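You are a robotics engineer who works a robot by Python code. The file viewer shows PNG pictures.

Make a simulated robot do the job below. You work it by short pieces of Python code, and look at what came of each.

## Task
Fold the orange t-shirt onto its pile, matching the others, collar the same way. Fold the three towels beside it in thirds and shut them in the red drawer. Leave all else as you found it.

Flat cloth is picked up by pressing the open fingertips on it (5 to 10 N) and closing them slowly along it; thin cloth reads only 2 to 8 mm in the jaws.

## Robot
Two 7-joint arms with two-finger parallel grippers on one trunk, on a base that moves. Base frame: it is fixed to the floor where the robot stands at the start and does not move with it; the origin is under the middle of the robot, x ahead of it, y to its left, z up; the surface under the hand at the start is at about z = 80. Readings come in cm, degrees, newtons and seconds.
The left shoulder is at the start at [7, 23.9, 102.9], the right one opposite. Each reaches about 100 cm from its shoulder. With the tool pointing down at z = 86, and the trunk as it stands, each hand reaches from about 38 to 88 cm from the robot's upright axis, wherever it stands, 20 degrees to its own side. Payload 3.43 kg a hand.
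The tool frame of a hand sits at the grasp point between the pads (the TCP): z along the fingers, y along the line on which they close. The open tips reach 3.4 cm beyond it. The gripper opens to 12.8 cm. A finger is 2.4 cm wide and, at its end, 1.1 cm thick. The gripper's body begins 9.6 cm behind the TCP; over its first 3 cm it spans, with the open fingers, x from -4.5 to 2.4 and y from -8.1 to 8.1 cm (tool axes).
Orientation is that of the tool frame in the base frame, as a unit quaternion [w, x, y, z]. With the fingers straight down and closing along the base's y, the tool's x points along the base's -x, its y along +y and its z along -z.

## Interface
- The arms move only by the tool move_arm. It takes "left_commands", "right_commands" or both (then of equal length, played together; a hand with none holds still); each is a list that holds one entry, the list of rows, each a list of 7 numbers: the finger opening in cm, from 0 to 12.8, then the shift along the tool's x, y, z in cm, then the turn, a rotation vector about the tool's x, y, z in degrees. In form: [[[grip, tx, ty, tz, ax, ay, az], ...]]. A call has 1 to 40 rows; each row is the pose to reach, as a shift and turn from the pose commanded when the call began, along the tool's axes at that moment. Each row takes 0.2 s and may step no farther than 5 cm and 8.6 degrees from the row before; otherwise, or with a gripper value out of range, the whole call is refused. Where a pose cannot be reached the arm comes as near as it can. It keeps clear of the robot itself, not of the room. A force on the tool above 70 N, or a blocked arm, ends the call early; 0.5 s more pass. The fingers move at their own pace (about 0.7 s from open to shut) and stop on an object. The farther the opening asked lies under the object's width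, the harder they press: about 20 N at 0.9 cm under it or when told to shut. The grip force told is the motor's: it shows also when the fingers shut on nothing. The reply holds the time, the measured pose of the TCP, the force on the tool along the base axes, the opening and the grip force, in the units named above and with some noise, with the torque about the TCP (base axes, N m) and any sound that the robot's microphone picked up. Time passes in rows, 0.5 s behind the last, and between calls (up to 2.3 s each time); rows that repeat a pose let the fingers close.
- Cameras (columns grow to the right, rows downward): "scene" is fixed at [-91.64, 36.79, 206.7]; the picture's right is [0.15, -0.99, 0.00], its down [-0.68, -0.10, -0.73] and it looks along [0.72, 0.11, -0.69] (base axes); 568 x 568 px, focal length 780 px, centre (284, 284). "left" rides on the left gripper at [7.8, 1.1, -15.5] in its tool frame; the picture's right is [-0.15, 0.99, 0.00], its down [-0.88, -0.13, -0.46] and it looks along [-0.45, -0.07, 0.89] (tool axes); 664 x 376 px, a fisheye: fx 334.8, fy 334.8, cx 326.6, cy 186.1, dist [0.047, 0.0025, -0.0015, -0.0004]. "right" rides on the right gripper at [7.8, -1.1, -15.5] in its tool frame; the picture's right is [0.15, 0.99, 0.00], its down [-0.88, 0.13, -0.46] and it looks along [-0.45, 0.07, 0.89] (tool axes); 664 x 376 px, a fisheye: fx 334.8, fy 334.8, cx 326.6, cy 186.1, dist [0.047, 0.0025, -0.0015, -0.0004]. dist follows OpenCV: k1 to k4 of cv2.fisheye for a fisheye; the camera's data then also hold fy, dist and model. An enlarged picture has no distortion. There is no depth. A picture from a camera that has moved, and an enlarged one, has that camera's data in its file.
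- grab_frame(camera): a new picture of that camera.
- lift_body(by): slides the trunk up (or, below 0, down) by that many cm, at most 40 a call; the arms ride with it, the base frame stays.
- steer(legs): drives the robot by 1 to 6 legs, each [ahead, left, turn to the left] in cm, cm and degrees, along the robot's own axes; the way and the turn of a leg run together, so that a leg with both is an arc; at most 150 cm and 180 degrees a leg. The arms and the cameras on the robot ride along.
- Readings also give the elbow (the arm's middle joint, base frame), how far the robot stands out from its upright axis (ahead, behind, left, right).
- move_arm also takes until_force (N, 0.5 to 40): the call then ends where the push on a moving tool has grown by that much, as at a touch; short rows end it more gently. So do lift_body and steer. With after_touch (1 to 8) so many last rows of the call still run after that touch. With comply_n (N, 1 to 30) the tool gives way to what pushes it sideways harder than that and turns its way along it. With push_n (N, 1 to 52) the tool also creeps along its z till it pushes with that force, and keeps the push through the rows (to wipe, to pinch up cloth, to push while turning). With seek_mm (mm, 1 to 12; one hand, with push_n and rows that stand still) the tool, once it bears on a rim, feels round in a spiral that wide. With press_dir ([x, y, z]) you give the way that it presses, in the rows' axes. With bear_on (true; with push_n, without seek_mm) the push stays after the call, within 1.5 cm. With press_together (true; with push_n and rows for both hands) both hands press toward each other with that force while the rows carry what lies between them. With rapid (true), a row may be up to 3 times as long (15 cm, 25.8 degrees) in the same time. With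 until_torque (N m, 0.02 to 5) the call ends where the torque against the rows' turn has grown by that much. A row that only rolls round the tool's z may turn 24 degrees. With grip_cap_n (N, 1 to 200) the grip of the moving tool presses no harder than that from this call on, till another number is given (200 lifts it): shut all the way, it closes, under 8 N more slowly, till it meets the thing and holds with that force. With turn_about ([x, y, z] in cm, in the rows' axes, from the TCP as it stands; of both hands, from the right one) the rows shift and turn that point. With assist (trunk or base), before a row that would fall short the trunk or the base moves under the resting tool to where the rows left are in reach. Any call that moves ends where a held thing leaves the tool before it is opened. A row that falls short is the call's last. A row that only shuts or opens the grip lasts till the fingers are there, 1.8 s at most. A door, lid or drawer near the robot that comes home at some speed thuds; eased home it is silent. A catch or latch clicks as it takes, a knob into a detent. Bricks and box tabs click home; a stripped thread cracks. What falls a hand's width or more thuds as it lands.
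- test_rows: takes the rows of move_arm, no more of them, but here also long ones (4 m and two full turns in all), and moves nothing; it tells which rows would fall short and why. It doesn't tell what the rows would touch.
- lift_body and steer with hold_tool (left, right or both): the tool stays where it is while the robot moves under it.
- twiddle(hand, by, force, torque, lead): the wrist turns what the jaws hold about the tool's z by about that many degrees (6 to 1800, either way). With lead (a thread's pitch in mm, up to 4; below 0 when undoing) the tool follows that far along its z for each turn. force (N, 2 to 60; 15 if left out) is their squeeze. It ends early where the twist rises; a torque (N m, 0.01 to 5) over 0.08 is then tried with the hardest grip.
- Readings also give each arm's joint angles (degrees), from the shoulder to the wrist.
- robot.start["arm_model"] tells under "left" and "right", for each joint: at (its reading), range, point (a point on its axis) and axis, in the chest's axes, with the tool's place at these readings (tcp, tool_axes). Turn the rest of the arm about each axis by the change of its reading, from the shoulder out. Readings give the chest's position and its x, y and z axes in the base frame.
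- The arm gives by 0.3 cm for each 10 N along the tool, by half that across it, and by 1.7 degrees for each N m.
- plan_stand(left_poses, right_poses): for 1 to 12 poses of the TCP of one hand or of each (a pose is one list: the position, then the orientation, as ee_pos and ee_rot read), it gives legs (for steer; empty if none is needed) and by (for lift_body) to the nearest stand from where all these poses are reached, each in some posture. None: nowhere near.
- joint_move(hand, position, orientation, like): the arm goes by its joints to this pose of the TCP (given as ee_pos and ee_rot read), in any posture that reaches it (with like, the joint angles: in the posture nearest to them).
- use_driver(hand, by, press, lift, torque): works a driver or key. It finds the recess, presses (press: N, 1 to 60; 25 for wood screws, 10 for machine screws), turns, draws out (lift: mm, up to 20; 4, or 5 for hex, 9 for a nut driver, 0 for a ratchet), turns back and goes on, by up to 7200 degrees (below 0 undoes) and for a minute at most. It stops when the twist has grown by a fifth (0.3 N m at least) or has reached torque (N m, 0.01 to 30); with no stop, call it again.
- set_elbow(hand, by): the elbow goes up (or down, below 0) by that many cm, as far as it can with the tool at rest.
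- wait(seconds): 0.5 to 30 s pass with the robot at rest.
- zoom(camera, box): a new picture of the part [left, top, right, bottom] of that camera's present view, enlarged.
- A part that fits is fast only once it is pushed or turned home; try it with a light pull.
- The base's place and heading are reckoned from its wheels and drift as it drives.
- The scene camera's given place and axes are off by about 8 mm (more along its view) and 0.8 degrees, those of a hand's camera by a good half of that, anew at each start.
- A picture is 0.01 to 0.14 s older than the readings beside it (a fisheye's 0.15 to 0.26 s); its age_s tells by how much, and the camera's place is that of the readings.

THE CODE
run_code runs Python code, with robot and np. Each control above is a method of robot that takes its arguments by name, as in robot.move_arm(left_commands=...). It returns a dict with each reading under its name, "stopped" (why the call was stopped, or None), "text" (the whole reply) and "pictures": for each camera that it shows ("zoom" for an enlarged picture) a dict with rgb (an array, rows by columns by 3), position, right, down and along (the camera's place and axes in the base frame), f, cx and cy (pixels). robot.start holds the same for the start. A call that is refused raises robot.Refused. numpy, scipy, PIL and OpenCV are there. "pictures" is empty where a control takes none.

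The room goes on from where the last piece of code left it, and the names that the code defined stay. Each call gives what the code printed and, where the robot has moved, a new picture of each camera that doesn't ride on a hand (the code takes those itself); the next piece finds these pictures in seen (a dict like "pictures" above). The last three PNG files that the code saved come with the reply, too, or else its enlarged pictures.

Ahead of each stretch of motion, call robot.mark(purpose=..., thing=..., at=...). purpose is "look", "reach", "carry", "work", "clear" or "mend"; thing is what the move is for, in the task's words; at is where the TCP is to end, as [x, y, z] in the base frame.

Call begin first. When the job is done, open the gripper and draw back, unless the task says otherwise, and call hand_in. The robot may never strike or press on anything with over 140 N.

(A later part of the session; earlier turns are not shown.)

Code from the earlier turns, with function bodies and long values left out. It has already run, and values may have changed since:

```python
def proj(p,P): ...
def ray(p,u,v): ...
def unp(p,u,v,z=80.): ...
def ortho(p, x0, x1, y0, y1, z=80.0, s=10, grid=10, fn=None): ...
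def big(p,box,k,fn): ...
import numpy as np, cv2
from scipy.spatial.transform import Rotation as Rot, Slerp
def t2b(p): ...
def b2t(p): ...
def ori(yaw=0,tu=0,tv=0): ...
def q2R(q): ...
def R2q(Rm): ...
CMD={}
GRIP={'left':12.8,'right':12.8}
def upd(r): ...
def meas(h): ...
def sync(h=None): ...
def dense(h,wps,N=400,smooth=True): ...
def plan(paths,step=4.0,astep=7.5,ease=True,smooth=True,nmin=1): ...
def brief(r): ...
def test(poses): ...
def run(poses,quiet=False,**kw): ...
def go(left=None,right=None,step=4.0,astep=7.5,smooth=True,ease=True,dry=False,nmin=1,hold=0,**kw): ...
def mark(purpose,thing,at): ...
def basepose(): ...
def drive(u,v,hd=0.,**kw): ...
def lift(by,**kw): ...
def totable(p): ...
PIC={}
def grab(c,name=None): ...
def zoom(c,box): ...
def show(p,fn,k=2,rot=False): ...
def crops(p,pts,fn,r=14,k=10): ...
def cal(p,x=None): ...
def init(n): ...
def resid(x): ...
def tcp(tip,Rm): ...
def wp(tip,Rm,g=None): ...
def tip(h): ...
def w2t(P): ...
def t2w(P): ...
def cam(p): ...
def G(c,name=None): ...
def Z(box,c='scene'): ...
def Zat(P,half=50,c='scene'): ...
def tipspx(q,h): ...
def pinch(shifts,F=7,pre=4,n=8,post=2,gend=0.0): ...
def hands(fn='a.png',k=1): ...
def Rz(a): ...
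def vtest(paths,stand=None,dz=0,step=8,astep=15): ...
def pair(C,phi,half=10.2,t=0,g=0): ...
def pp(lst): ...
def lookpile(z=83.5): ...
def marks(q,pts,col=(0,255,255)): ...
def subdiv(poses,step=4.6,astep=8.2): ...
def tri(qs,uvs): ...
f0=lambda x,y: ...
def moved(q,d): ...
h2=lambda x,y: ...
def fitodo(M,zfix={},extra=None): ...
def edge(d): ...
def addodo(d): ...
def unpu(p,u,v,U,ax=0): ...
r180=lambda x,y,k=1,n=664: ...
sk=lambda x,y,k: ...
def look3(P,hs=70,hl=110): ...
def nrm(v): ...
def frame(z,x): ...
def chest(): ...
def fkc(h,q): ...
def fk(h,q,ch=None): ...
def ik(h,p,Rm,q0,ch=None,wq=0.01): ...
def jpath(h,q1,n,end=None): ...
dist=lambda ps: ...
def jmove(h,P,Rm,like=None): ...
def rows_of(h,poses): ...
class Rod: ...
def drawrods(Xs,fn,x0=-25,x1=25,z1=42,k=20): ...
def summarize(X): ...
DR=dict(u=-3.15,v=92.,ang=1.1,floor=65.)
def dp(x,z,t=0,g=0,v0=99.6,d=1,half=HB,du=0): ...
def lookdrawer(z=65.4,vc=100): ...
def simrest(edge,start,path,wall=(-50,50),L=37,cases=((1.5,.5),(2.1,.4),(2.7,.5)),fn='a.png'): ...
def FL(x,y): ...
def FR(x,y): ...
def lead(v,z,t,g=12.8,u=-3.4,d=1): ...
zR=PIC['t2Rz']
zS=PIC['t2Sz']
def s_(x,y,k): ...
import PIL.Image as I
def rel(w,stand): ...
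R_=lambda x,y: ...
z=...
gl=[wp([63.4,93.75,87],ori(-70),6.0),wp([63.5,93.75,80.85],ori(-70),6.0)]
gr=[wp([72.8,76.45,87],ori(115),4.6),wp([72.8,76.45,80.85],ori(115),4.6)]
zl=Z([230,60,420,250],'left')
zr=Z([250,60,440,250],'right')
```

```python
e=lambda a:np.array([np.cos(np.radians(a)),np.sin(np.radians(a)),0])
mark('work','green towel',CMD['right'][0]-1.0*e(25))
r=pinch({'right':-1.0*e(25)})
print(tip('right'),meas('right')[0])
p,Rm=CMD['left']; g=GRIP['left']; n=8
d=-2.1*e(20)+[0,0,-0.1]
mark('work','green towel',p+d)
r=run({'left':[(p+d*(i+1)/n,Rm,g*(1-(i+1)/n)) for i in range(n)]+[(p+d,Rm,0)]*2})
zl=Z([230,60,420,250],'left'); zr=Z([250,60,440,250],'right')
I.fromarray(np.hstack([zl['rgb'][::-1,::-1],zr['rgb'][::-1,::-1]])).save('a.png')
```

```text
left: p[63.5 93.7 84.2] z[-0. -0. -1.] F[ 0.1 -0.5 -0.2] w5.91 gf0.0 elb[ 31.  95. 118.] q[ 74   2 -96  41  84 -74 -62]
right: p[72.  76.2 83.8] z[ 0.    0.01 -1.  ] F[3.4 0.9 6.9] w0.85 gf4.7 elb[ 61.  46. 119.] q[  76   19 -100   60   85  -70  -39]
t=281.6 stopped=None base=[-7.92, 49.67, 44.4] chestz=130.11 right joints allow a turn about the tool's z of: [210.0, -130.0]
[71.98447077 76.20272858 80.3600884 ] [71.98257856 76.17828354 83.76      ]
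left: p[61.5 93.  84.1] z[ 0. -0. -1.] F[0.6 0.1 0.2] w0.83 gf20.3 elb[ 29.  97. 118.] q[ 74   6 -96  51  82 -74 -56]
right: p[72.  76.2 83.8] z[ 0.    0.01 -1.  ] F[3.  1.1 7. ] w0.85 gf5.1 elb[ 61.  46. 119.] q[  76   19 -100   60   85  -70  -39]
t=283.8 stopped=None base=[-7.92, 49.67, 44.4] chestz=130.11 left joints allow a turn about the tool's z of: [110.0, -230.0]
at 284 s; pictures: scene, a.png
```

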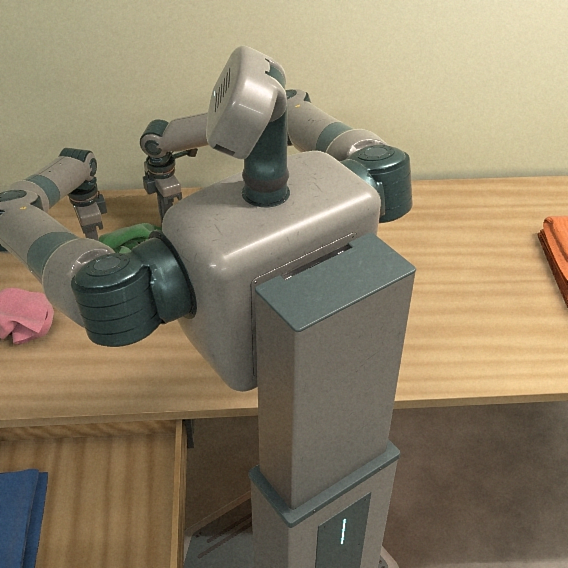

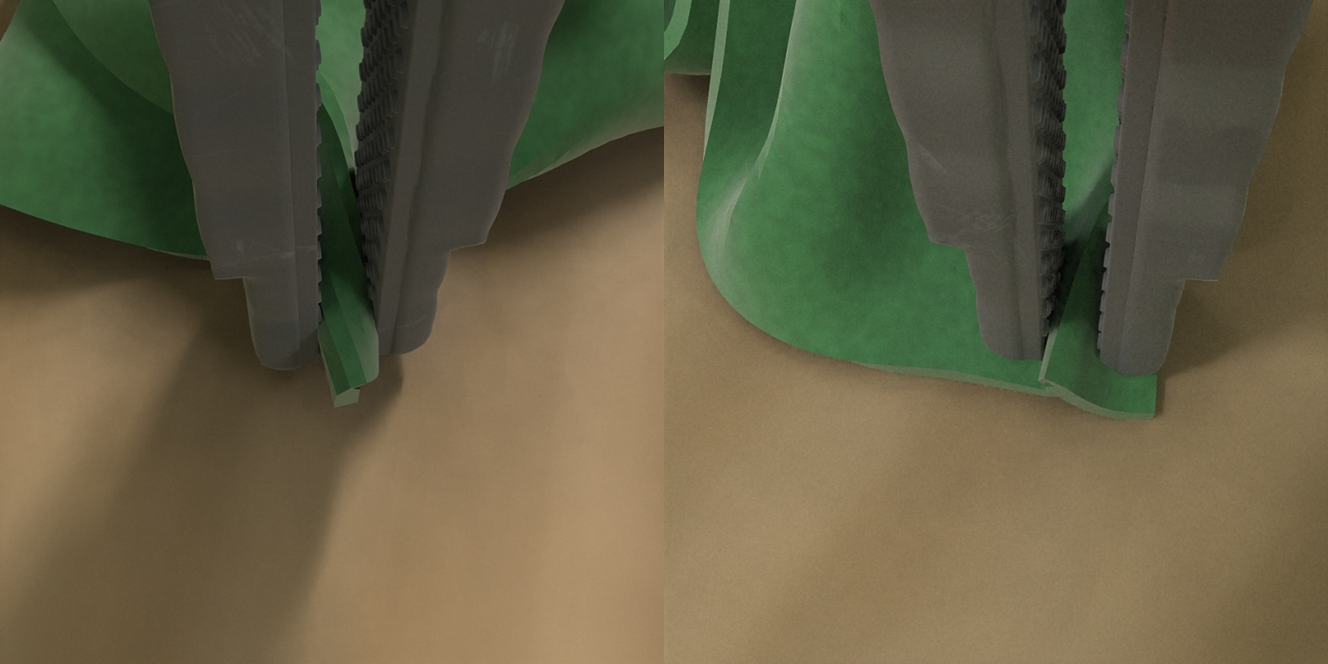

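```python
print(GRIP, CMD['right'][0], CMD['left'][0])
pl,Rl=CMD['left']; pr,Rr=CMD['right']
mark('carry','green towel',pr+[0,0,2])
zs=[0.0,0.15,0.4,1.0,2.0]
r=run({'left':[(pl+[0,0,z],Rl,0) for z in zs],'right':[(pr+[0,0,z],Rr,0) for z in zs]})
zl=Z([230,60,420,250],'left'); zr=Z([250,60,440,250],'right')
I.fromarray(np.hstack([zl['rgb'][::-1,::-1],zr['rgb'][::-1,::-1]])).save('a.png')
```

```text
{'left': 0, 'right': 0.0} [71.98257856 76.17828354 83.76      ] [61.5266455 93.0317577 84.15     ]
left: p[61.6 93.  86.2] z[ 0. -0. -1.] F[-0.2 -0.3 -0.6] w0.83 gf19.9 elb[ 29.  98. 119.] q[ 75   7 -96  54  82 -75 -55]
right: p[71.9 76.  85.4] z[-0.  0. -1.] F[ 0.7 -0.4 -0.1] w0.46 gf20.2 elb[ 61.  45. 120.] q[ 77  20 -99  62  85 -72 -38]
t=285.5 stopped=None base=[-7.92, 49.67, 44.4] chestz=130.1 left joints allow a turn about the tool's z of: [110.0, -230.0] | right joints allow a turn about the tool's z of: [210.0, -130.0]
at 286 s; pictures: scene, a.png
```

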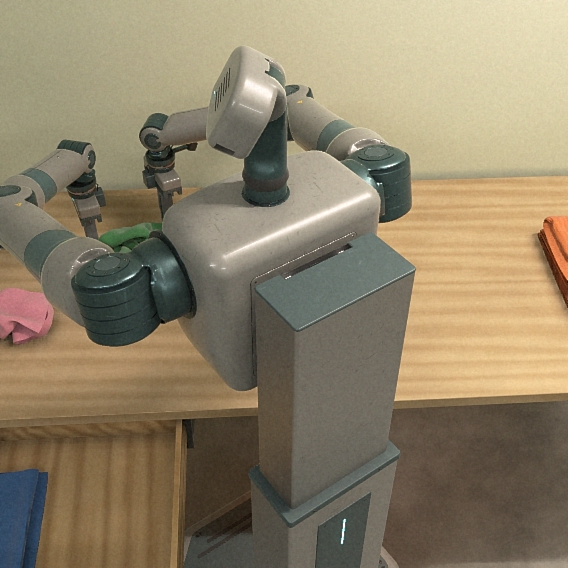

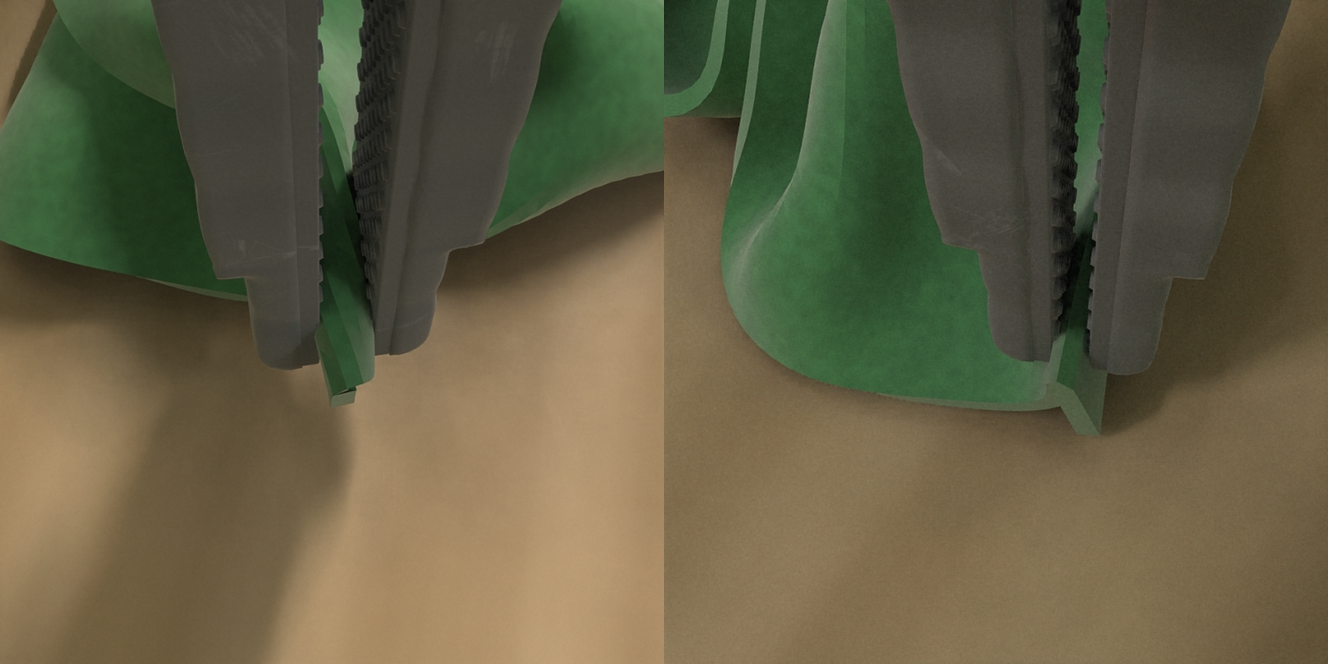

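```python
pl,Rl=CMD['left']; pr,Rr=CMD['right']
c0=(tip('left')+tip('right'))/2
P1=pair(c0+[-2,-1,12],30,10.1); P2=pair([56,81,112],32,10.3); P3=pair([46,78.5,125],33,10.5)
Lw,Rw=pp([P1,P2,P3])
mark('carry','green towel',Rw[-1][0])
go(left=Lw,right=Rw,dry=True)
r=go(left=Lw,right=Rw,step=3.0,hold=2)
hands()
z=Z([0,60,240,300]); show(z,'b.png',1.5)
```

```text
Traceback (most recent call last):
  File "code106", line 6, in <module>
    mark('carry','green towel',Rw[-1][0])
    ~~~~^^^^^^^^^^^^^^^^^^^^^^^^^^^^^^^^^
ValueError: could not convert string to float: 't'
at 286 s; pictures: none, as the robot has not moved
```

```python
Wd=pp([P1,P2,P3]); print(Wd.keys())
mark('carry','green towel',Wd['right'][-1][0])
t_=go(**Wd,dry=True)
if 'every row is in reach' in t_['text']:
    r=go(**Wd,step=3.0,hold=2)
    hands()
    z=Z([0,60,240,300]); show(z,'b.png',1.5)
```

```text
dict_keys(['left', 'right'])
14 rows: every row is in reach
left: p[ 40.3  87.2 128.3] z[ 0.  0. -1.] F[ 0.1  0.1 -0.6] w0.57 gf15.2 elb[ 15. 109. 145.] q[ 112   30  -84  107  113 -100  -10]
right: p[ 51.6  70.  128.2] z[-0.   -0.01 -1.  ] F[-0.3 -0.5 -0.4] w0.46 gf20.3 elb[ 61.  38. 145.] q[ 112   29  -85  106  113 -100  -10]
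t=290.9 stopped=None base=[-7.92, 49.67, 44.4] chestz=130.13 left joints allow a turn about the tool's z of: [160.0, -220.0] | right joints allow a turn about the tool's z of: [220.0, -160.0]
at 291 s; pictures: scene, a.png, b.png
```

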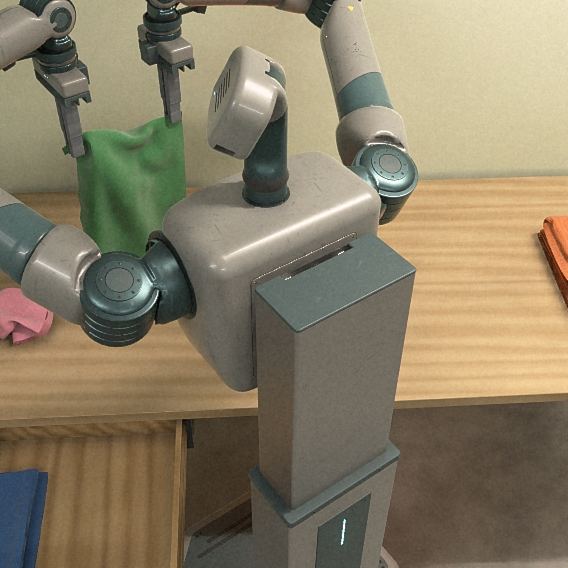

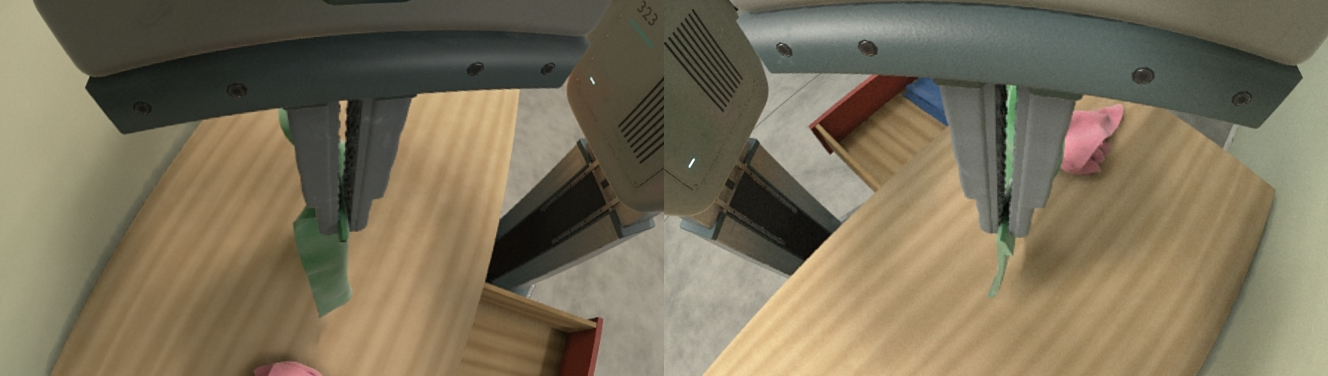

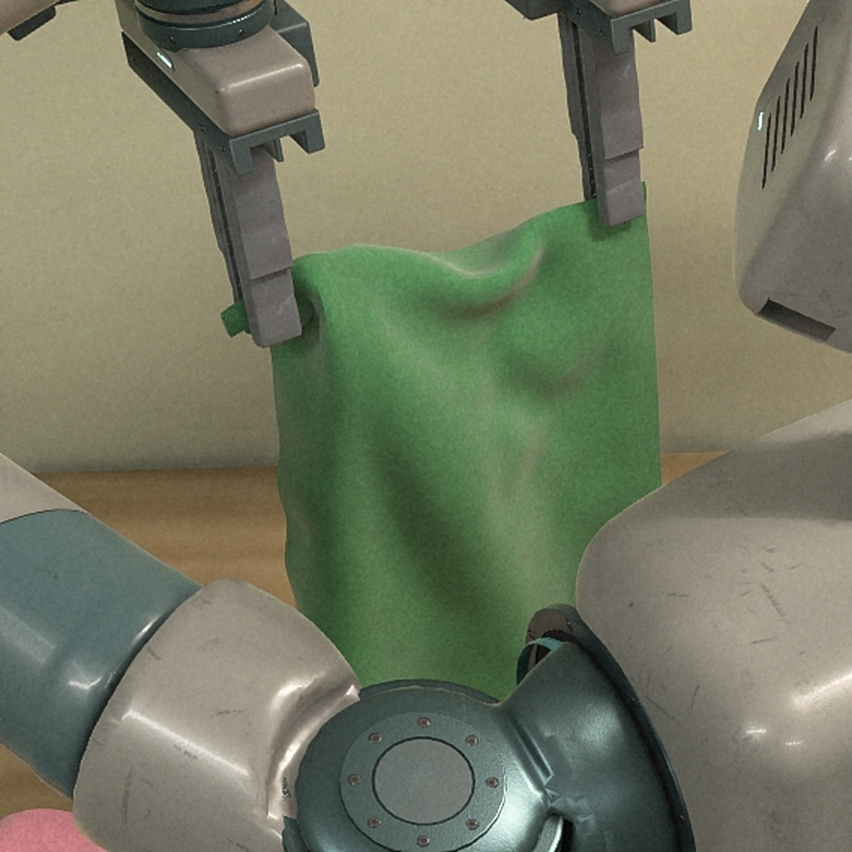

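```python
zl=Z([230,40,430,300],'left'); zr=Z([230,40,430,300],'right')
PIC['g2L']=zl; PIC['g2R']=zr
I.fromarray(np.hstack([zl['rgb'][::-1,::-1],zr['rgb'][::-1,::-1]])).save('a.png')
zs=Z([50,90,200,270]); PIC['g2S']=zs; show(zs,'b.png',1.8)
print(tip('left'),tip('right'))
print(np.array(proj(zs,tip('left')))*1.8,np.array(proj(zs,tip('right')))*1.8)
```

```text
[ 40.3168511   87.24994679 124.8900068 ] [ 51.62851736  69.93955279 124.75006796]
[233.46034237 363.90773379] [785.29822713 172.5527626 ]
at 294 s; pictures: a.png, b.png
```

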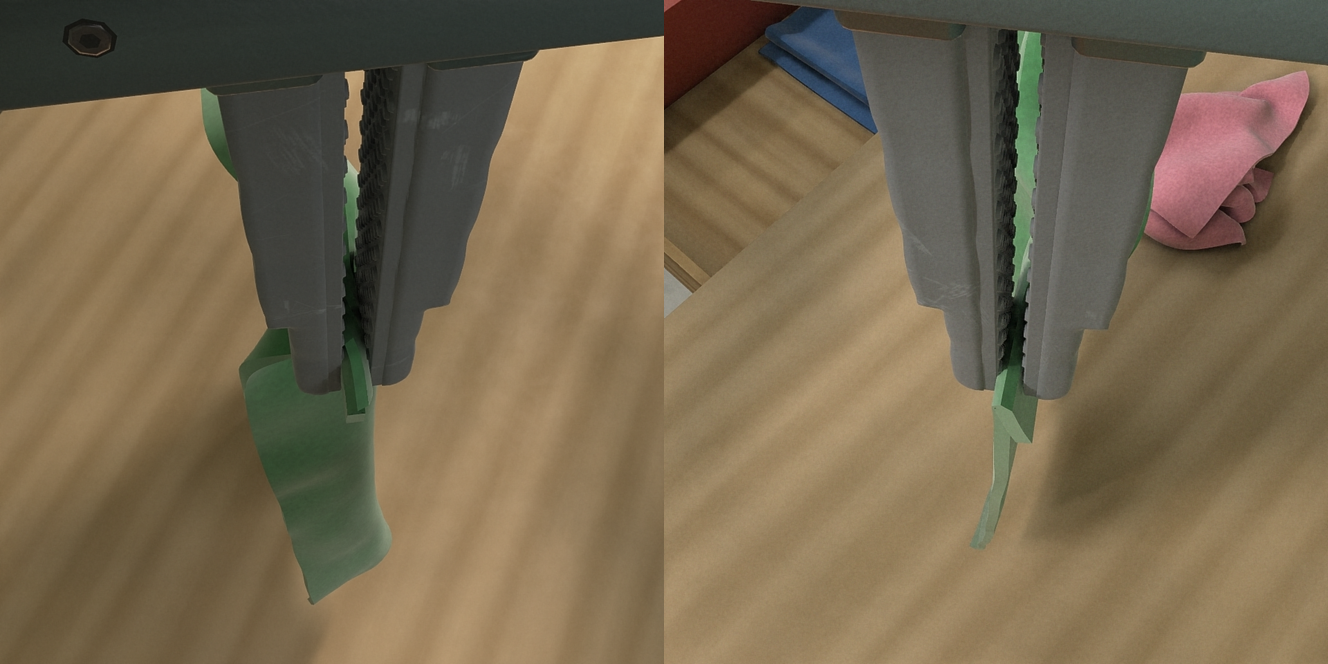

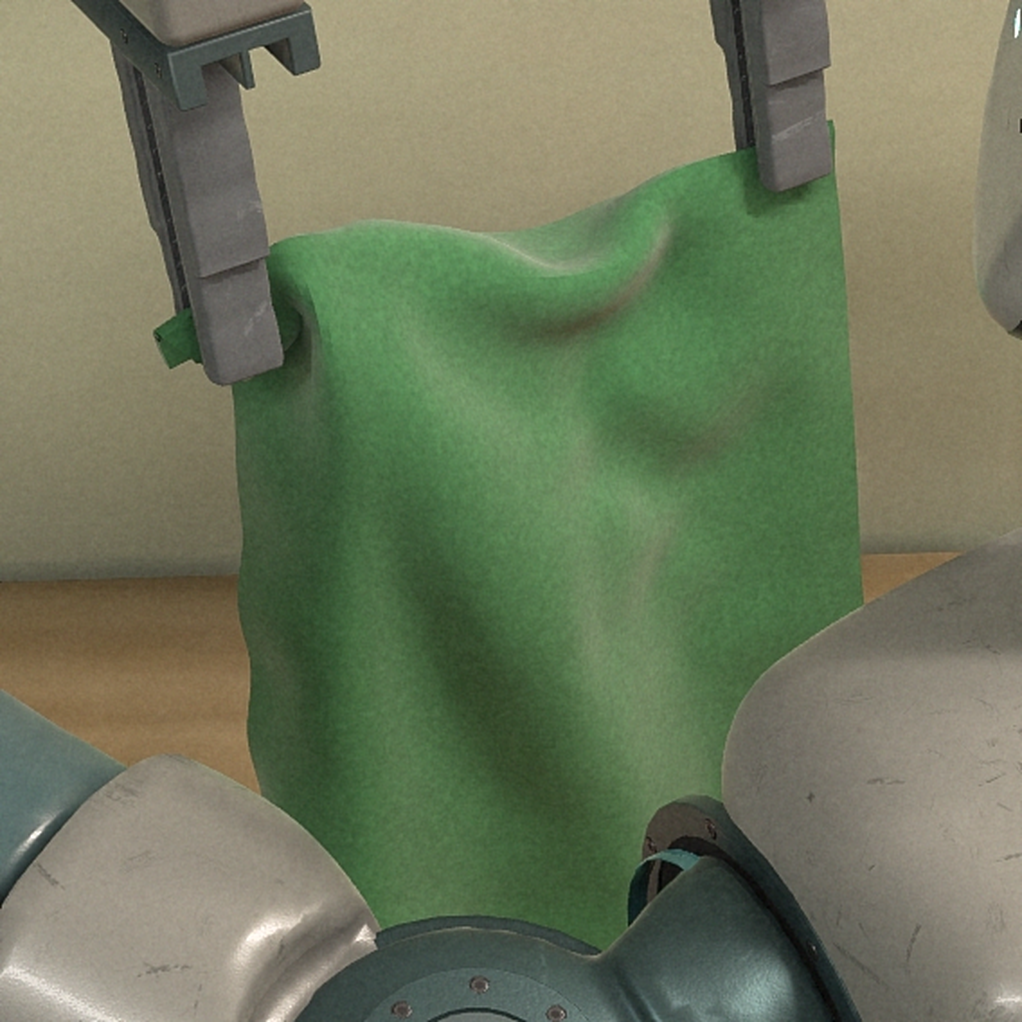

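```python
def dq(x,z,t=0,g=0,v0=71.2,d=1,half=11.4,du=0,tl=0,tr=0,dzl=0,dxl=0,yl=0,yr=0):
    """as dp, with outward tilts tl,tr of the left and right fingers and own offsets of the left hand"""
    A=Rz(DR['ang'])
    c=np.array([DR['u'],DR['v'],DR['floor']+z])+A@[du,v0+d*x-DR['v'],0]
    Rx=Rot.from_euler('x',t*d,degrees=True).as_matrix()
    Ry=lambda a:Rot.from_euler('y',a,degrees=True).as_matrix()
    Rl_=A@Rx@Ry(tl)@ori(0+yl); Rr_=A@Rx@Ry(-tr)@ori(180+yr)
    return (wp(c+A@[-half,d*dxl,dzl],Rl_,g),wp(c+A@[half,0,0],Rr_,g))
a=dq(5,20,-20,tl=15); b=dp(5,20,-20,v0=71.2,half=11.4)
print(a[0][1].round(2),b[0][1].round(2),a[1][1].round(2),b[1][1].round(2),sep='\n')
path=[(2,50,0),(2,38.5,0),(9,33,0),(14.5,27,0),(8,18.6,0),(1.5,12,0),(7.5,6.2,-15),(11,3.6,-25)]
for st in [(-3,38,90),(-3,33,90),(-3,28,90)]:
    W_=pp([dq(x,z,t,tl=15) for x,z,t in path])
    print(st); t_=vtest(W_,st)
```

```text
[[-0.97 -0.02 -0.25]
 [ 0.07  0.94 -0.34]
 [ 0.24 -0.34 -0.91]]
[[-1.   -0.02  0.01]
 [-0.02  0.94 -0.34]
 [ 0.   -0.34 -0.94]]
[[ 1.    0.02  0.01]
 [ 0.02 -0.94 -0.34]
 [ 0.    0.34 -0.94]]
[[ 1.    0.02  0.01]
 [ 0.02 -0.94 -0.34]
 [ 0.    0.34 -0.94]]
(-3, 38, 90)
12 rows: every row is in reach
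(-3, 33, 90)
12 rows: every row is in reach
(-3, 28, 90)
11 rows: every row is in reach
at 294 s; pictures: scene
```

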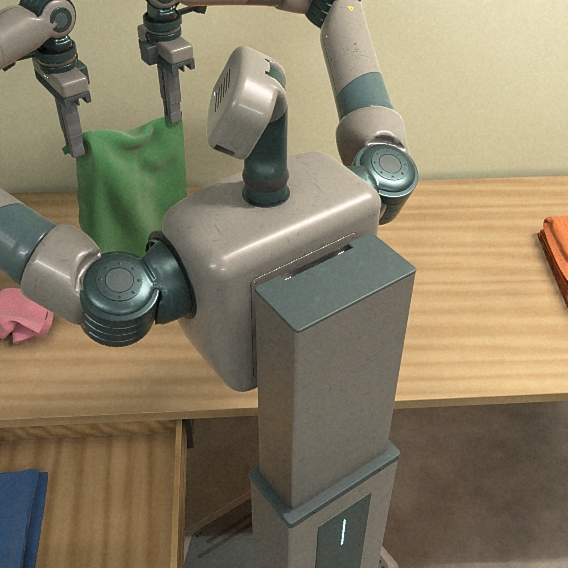

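```python
def pairq(C,phi,half,tl=0,tr=0,t=0,g=0,dzl=0,yl=0):
    A=Rz(phi); Rx=lambda a:Rot.from_euler('x',a,degrees=True).as_matrix()
    return (wp(np.array(C)+A@[0,half,dzl],A@Rx(tl)@ori(-90+yl,t),g), wp(np.array(C)+A@[0,-half,0],A@Rx(-tr)@ori(90,t),g))
P4=pairq([45.7,78.8,125],33,11.4,tl=15)
print(P4[0][1][:,2])
Wd=pp([P4])
mark('work','green towel',Wd['left'][-1][0])
r=go(**Wd,step=1.0,astep=3.5,hold=2)
zl=Z([230,40,430,300],'left'); zr=Z([230,40,430,300],'right')
I.fromarray(np.hstack([zl['rgb'][::-1,::-1],zr['rgb'][::-1,::-1]])).save('a.png')
zs=Z([45,90,205,270]); PIC['g3S']=zs; show(zs,'b.png',1.8)
```

```text
[-0.14096295  0.21706392 -0.96592583]
left: p[ 39.9  87.6 128.2] z[-0.14  0.22 -0.97] F[ 0.5 -0.5  0.2] w0.55 gf14.9 elb[ 17. 104. 151.] q[ 121   23  -98  104  116 -103  -11]
right: p[ 51.9  69.5 128.1] z[-0.   -0.01 -1.  ] F[-0.4 -0.  -0.5] w0.46 gf20.1 elb[ 61.  38. 145.] q[ 112   29  -85  106  113 -100  -11]
t=295.4 stopped=None base=[-7.92, 49.67, 44.4] chestz=130.22 left joints allow a turn about the tool's z of: [160.0, -210.0] | right joints allow a turn about the tool's z of: [220.0, -160.0]
at 296 s; pictures: scene, a.png, b.png
```

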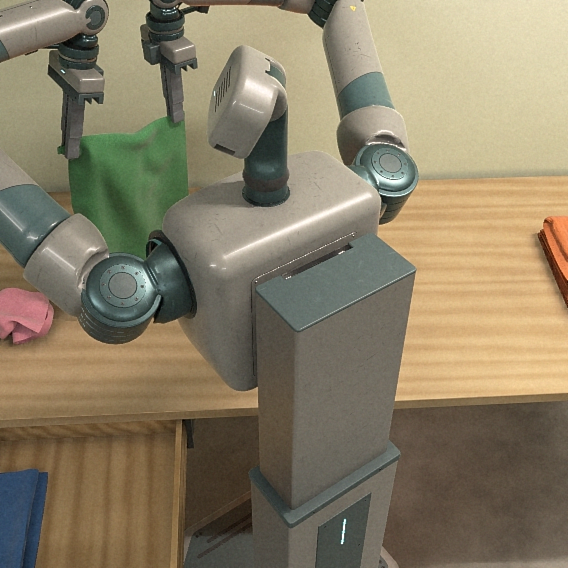

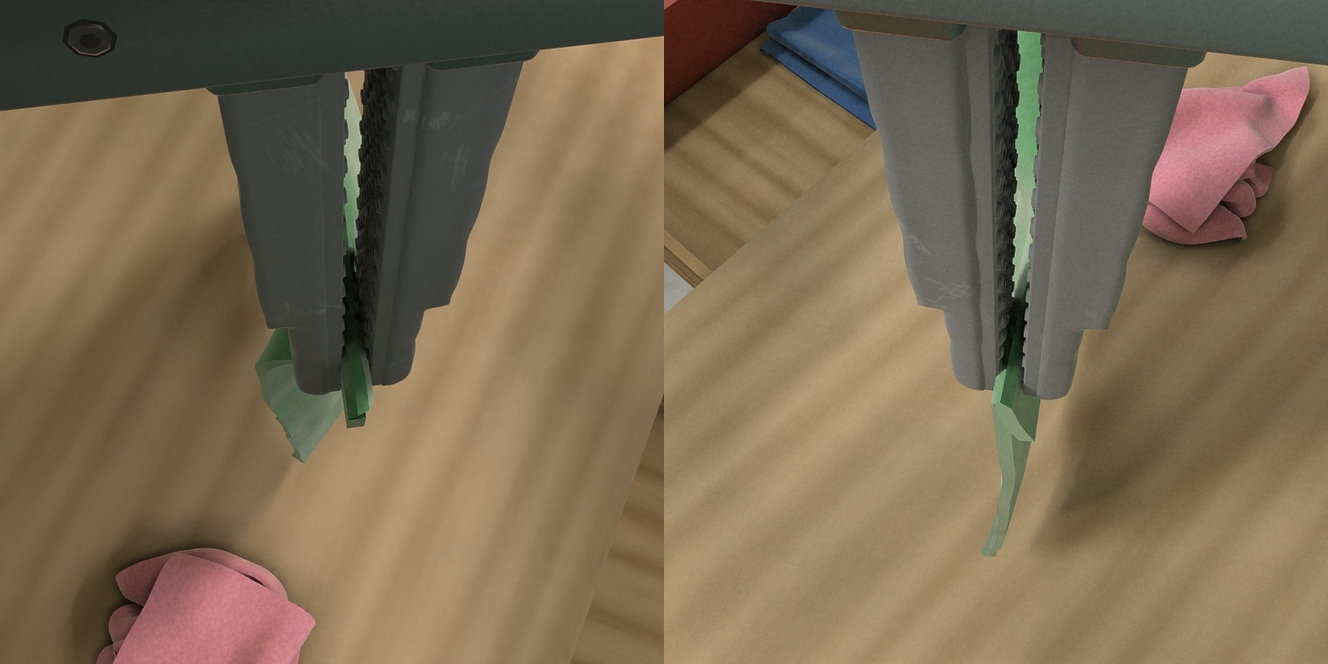

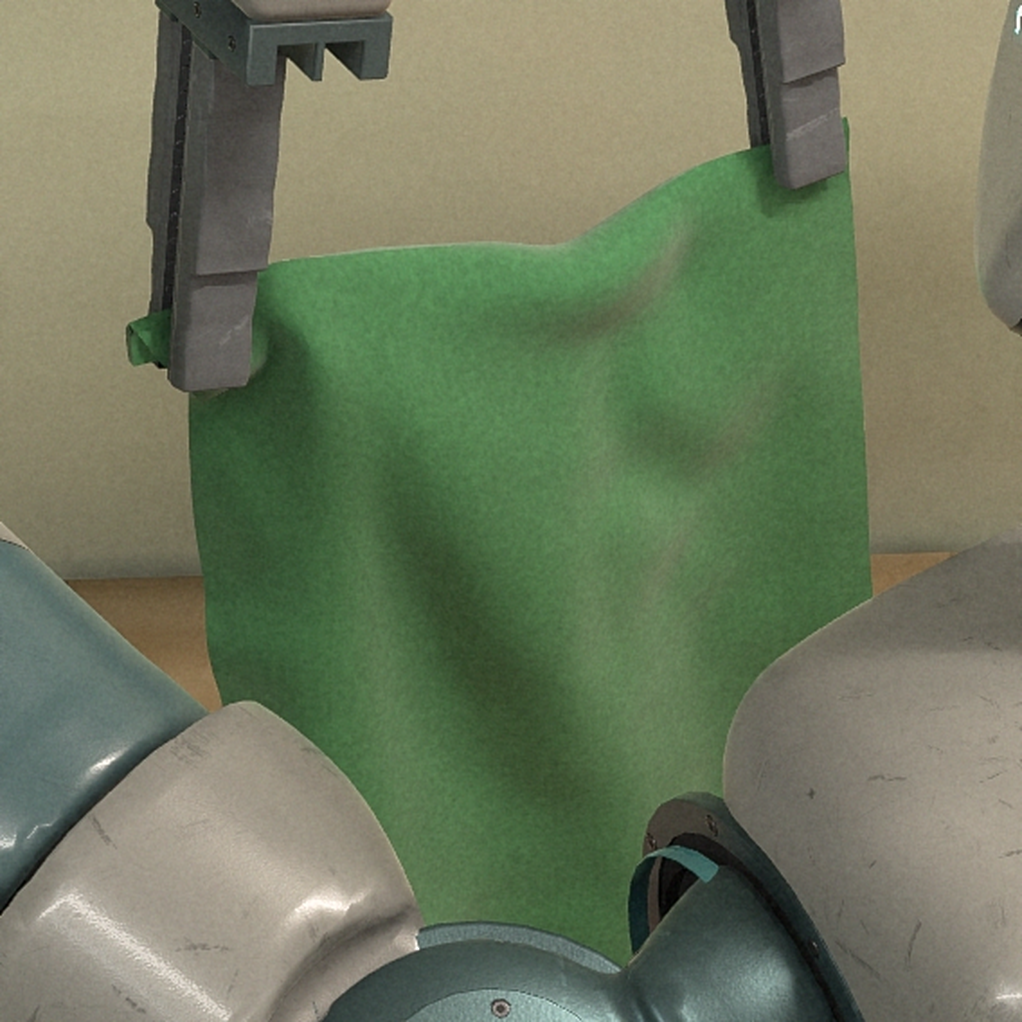

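```python
mark('carry','green towel',[8,80,128.4])
r=drive(-3.2,28,91)
l,rr=lookdrawer(65.0,85)
zs=Z([0,150,330,568]); PIC['g4S']=zs; show(zs,'b.png',1.7)
PIC['g4L']=l; PIC['g4R']=rr
```

```text
left: p[-15.8  79.7 128.2] z[-0.26 -0.   -0.97] F[0.4 0.2 0.3] w0.55 gf14.5 elb[-42.  69. 151.] q[ 121   23  -98  104  116 -102  -11]
right: p[  5.9  80.4 128.2] z[ 0.01 -0.   -1.  ] F[-0.4 -1.1 -0.4] w0.46 gf19.9 elb[ 38.  72. 145.] q[ 112   29  -85  106  113 -100  -11]
t=298.9 stopped=None base=[-9.07, 26.76, 102.5] chestz=130.22 
base(table) [-3.6 28.  91. ]
at 300 s; pictures: scene, a.png, c.png, b.png
```

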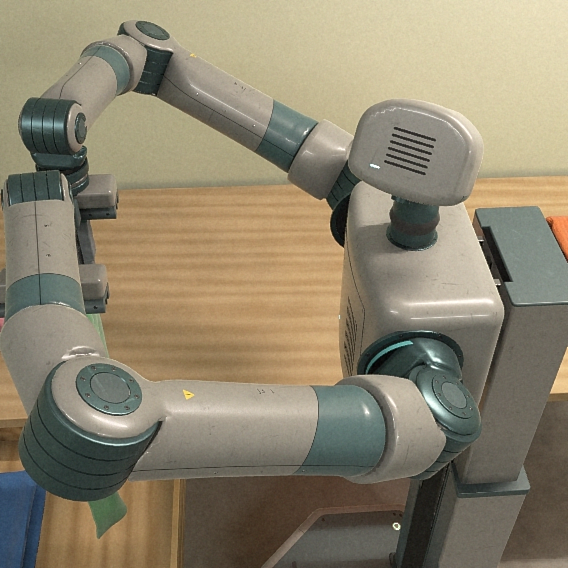

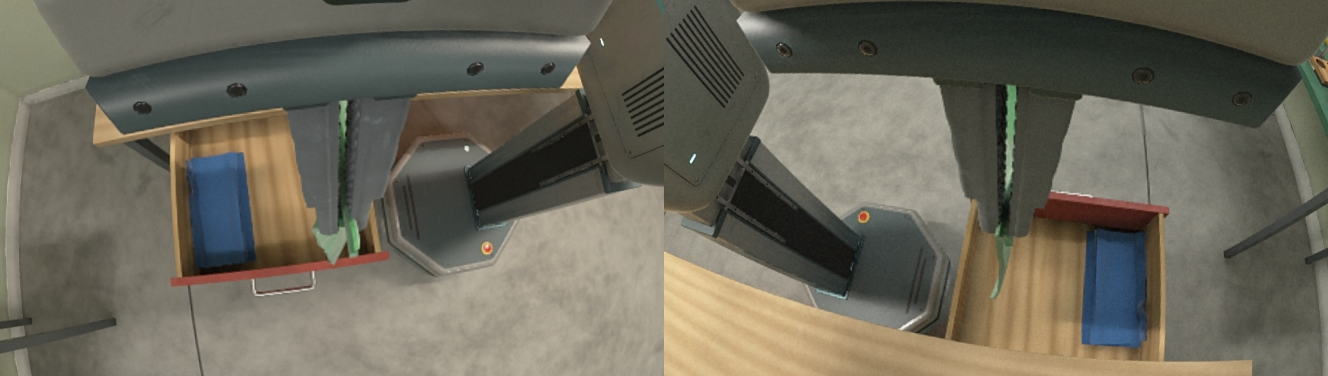

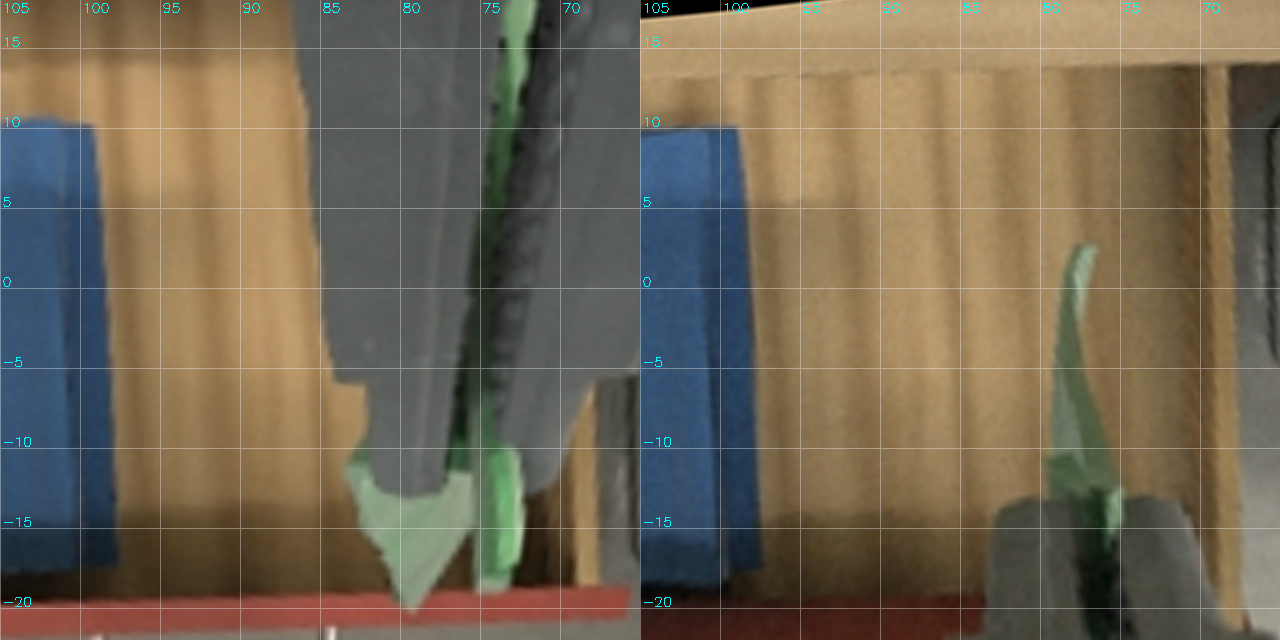

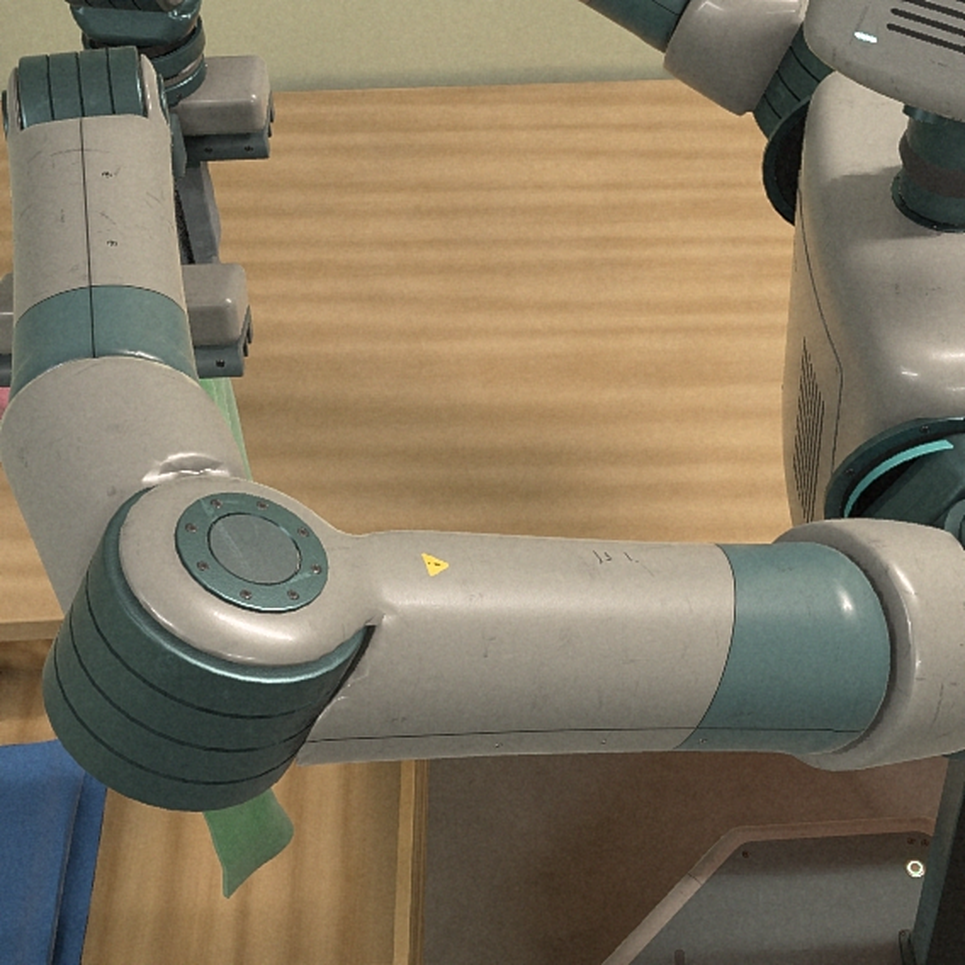

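```python
zl=Z([265,60,505,300],'left'); zr=Z([150,0,400,220],'right')
PIC['g4Lz']=zl; PIC['g4Rz']=zr
show(zl,'a.png',1.5,True); show(zr,'b.png',1.5,True)
zs=Z([0,440,200,568]); PIC['g4Sz']=zs; show(zs,'c.png',1.5)
```

```text
at 303 s; pictures: a.png, b.png, c.png
```

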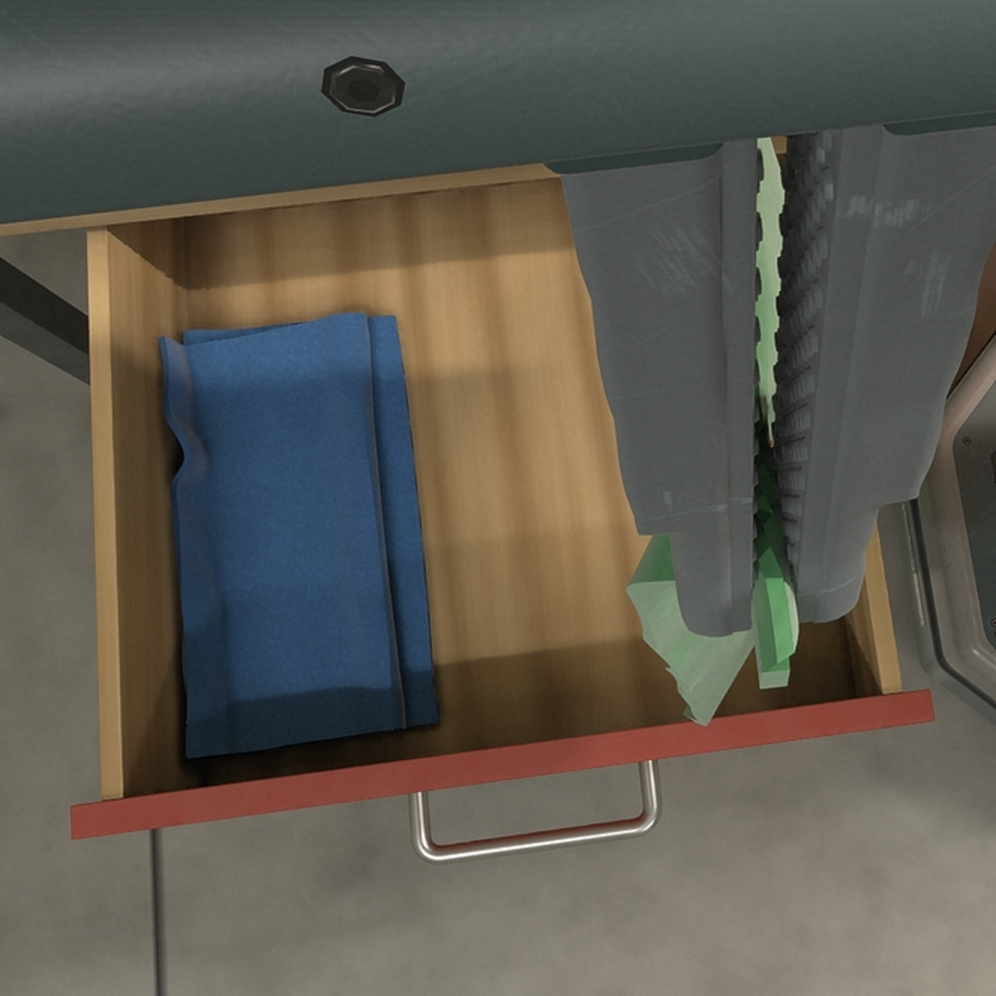

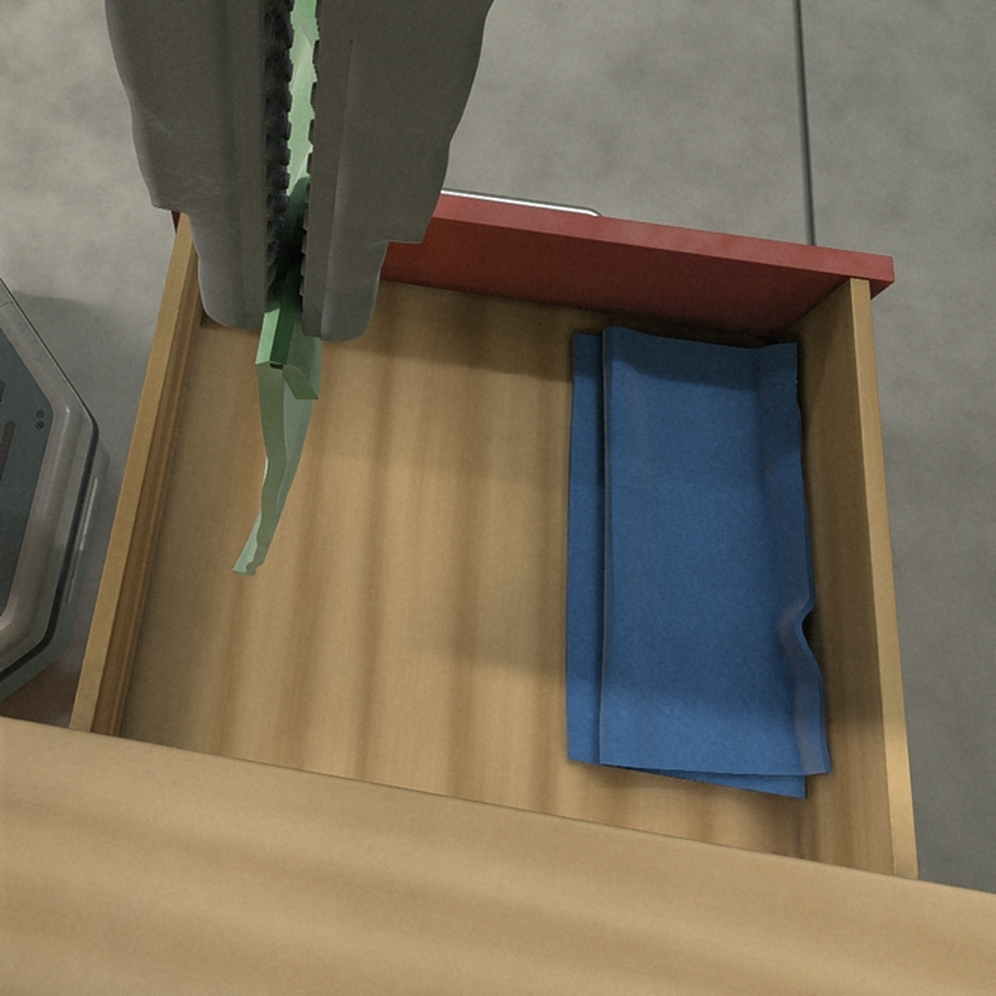

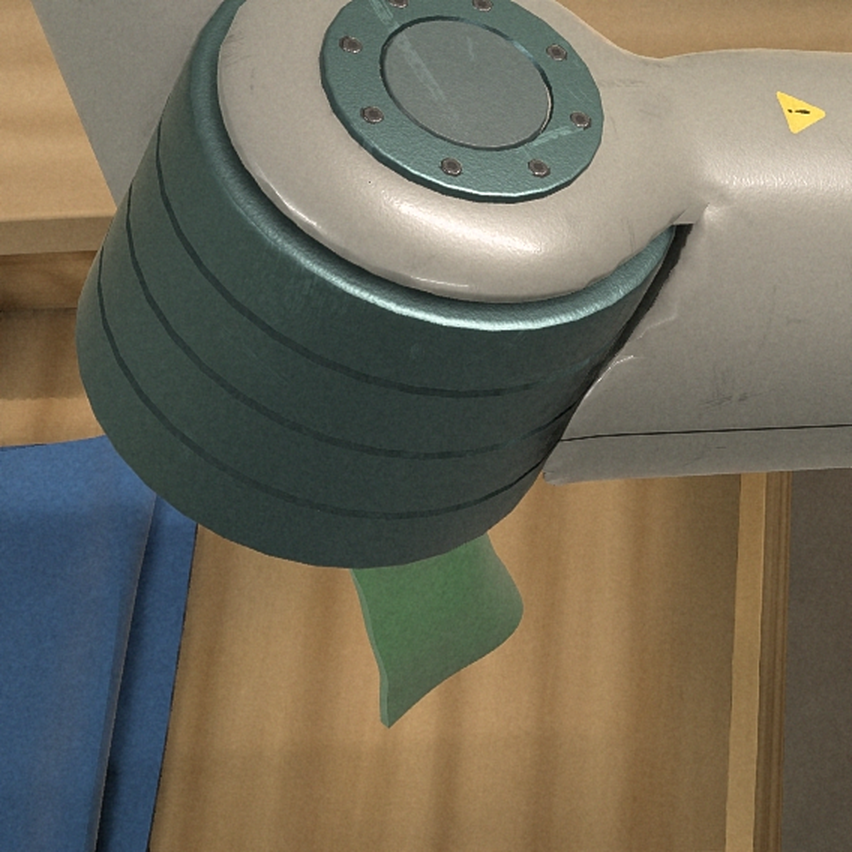

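```python
S_=lambda x,y:sk(x,y,1.5)
for n,a,b in [('blueT',(396,316),(568,757)),('blueP',(439,722),(574,334)),('panelfar',(71,805),(893,282)),('wallfar',(123,799),(850,279)),('bluetop',(160,337),(831,772)),('bluetopP',(188,757),(797,343))]:
    print(n,tri([zl,zr],[R_(*a),R_(*b)]))
print('near wall top inner L',unp(zl,*R_(883,694),76),unp(zl,*R_(868,575),76),'R',unp(zr,*R_(93,730),76),unp(zr,*R_(195,245),76))
print('near wall floor R',unp(zr,*R_(121,735),65),unp(zr,*R_(204,316),65),'L',unp(zl,*R_(858,690),65))
print('far wall',unp(zl,*R_(106,229),76),unp(zr,*R_(893,872),76))
print('panel',unp(zl,*R_(931,688),77),unp(zl,*R_(71,805),77),unp(zr,*R_(893,282),77))
print('table edge',unp(zr,*R_(0,716),80.05),unp(zr,*R_(990,891),80.05))
print('scene near wall',unp(zs,*S_(740,480),76),unp(zs,*S_(724,840),76),'blue edge',unp(zs,*S_(197,530),65.4),unp(zs,*S_(149,845),65.4))
print('green BL',tri([zl,zs],[R_(706,726),S_(388,728)]))
for z in (86,88,90): print(z,unp(zl,*R_(706,726),z),unp(zs,*S_(388,728),z),unp(zr,*R_(245,573),z),unp(zs,*S_(522,625),z))
print(tip('left'),tip('right'))
```

```text
blueT (array([10.59289205, 98.78993899, 66.15433838]), np.float64(0.2508805020987898))
blueP (array([-16.55923901,  97.62944658,  65.91610341]), np.float64(0.2199276015862111))
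panelfar (array([-19.06681697, 114.74318915,  77.06567237]), np.float64(0.23608153990094305))
wallfar (array([-19.06823242, 112.33086718,  76.52592103]), np.float64(0.2019258473830496))
bluetop (array([  8.93647051, 112.42506068,  70.78449659]), np.float64(0.26057976441663594))
bluetopP (array([-17.05264025, 111.69662688,  69.66254309]), np.float64(0.18894300704264472))
near wall top inner L [-18.17854101  71.06771301  76.        ] [-11.44033232  71.00772932  76.        ] R [14.12980255 71.3898656  76.        ] [-14.45226432  70.91079823  76.        ]
near wall floor R [14.18170985 71.47201807 65.        ] [-13.63471353  70.95268632  65.        ] L [-17.55747272  71.08194265  65.        ]
far wall [ 14.09548045 113.55424743  76.        ] [ 13.31622438 112.82118044  76.        ]
panel [-18.17188349  68.51270581  77.        ] [-19.06660076 115.03959108  77.        ] [-19.04679149 114.51221047  77.        ]
table edge [14.30338651 67.23442281 80.05      ] [ 13.32081219 115.37215709  80.05      ]
scene near wall [ 1.13921539 71.50098889 76.        ] [-16.06441631  71.25269569  76.        ] blue edge [ 6.33587268 98.77553494 65.4       ] [-9.70717977 98.17468417 65.4       ]
green BL (array([-19.1314707 ,  81.57373379,  92.13535379]), np.float64(0.5341319954064546))
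86 [-18.8772937   81.09234944  86.        ] [-15.92957477  83.48615527  86.        ] [ 6.17122168 78.45967512 86.        ] [-11.6489351   78.68656888  86.        ]
88 [-18.89284275  81.08869014  88.        ] [-17.04076059  83.02327301  88.        ] [ 6.43228372 78.57460251 88.        ] [-12.83090253  78.30304917  88.        ]
90 [-18.90839181  81.08503084  90.        ] [-18.15194641  82.56039076  90.        ] [ 6.69334576 78.6895299  90.        ] [-14.01286996  77.91952945  90.        ]
[-16.65409692  79.67267641 124.95430446] [  5.89154087  80.41532673 124.79006794]
at 303 s; pictures: none, as the robot has not moved
```

```python
print('scene table edge',unp(zs,*S_(10,219),80.05),unp(zs,*S_(110,214),80.05))
p=G('scene')
z3=Z([230,380,370,440]); 
ortho(p,5,25,20,130,z=80.05,s=10,grid=5,fn='a.png')
print('blue corner in scene', unp(zs,*S_(105,436),66.5))
```

```text
scene table edge [ 14.14163232 105.84795807  80.05      ] [ 14.23070194 101.24133888  80.05      ]
blue corner in scene [ 11.11368928 103.8229994   66.5       ]
at 303 s; pictures: a.png
```

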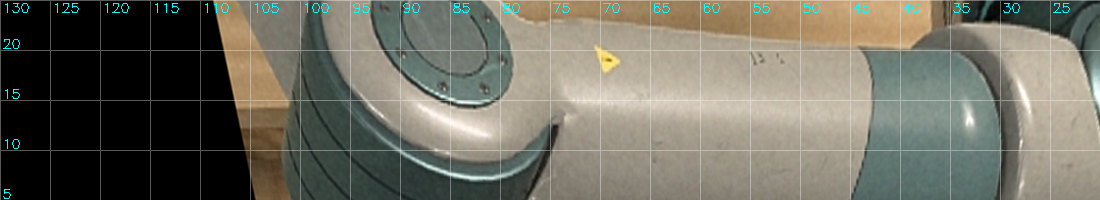

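```python
KW=dict(v0=71.15,d=1,half=11.4,du=1.1,tl=15,dzl=-1.0)
Wd=pp([dq(6.5,51,**KW),dq(4.5,40.5,**KW)])
mark('carry','green towel',Wd['right'][-1][0])
r=go(**Wd,step=2.2,hold=2)
robot.wait(seconds=1.0) if False else None
zl=Z([200,40,480,320],'left'); zr=Z([180,0,460,280],'right')
PIC['g5Lz']=zl; PIC['g5Rz']=zr
I.fromarray(np.hstack([zl['rgb'][::-1,::-1],zr['rgb'][::-1,::-1]])).save('a.png')
zs=Z([20,368,220,568]); PIC['g5Sz']=zs; show(zs,'c.png',1.5)
print(tip('left'),tip('right'))
```

```text
left: p[-12.2  75.5 107.8] z[-0.26 -0.   -0.96] F[0.3 0.6 0.4] w0.55 gf15.2 elb[-38.  75. 141.] q[ 106   18 -108  118   99  -87    6]
right: p[  9.7  76.  108.8] z[ 0. -0. -1.] F[ 0.5 -0.7  0.8] w0.46 gf20.3 elb[ 43.  72. 134.] q[ 96  38 -94 126  94 -88  -2]
t=305.3 stopped=None base=[-9.08, 26.78, 102.5] chestz=130.21 left joints allow a turn about the tool's z of: [170.0, -170.0] | right joints allow a turn about the tool's z of: [170.0, -170.0]
[-13.13087085  75.52234507 104.47984884] [  9.68491146  75.95112142 105.43003399]
at 306 s; pictures: scene, a.png, c.png
```

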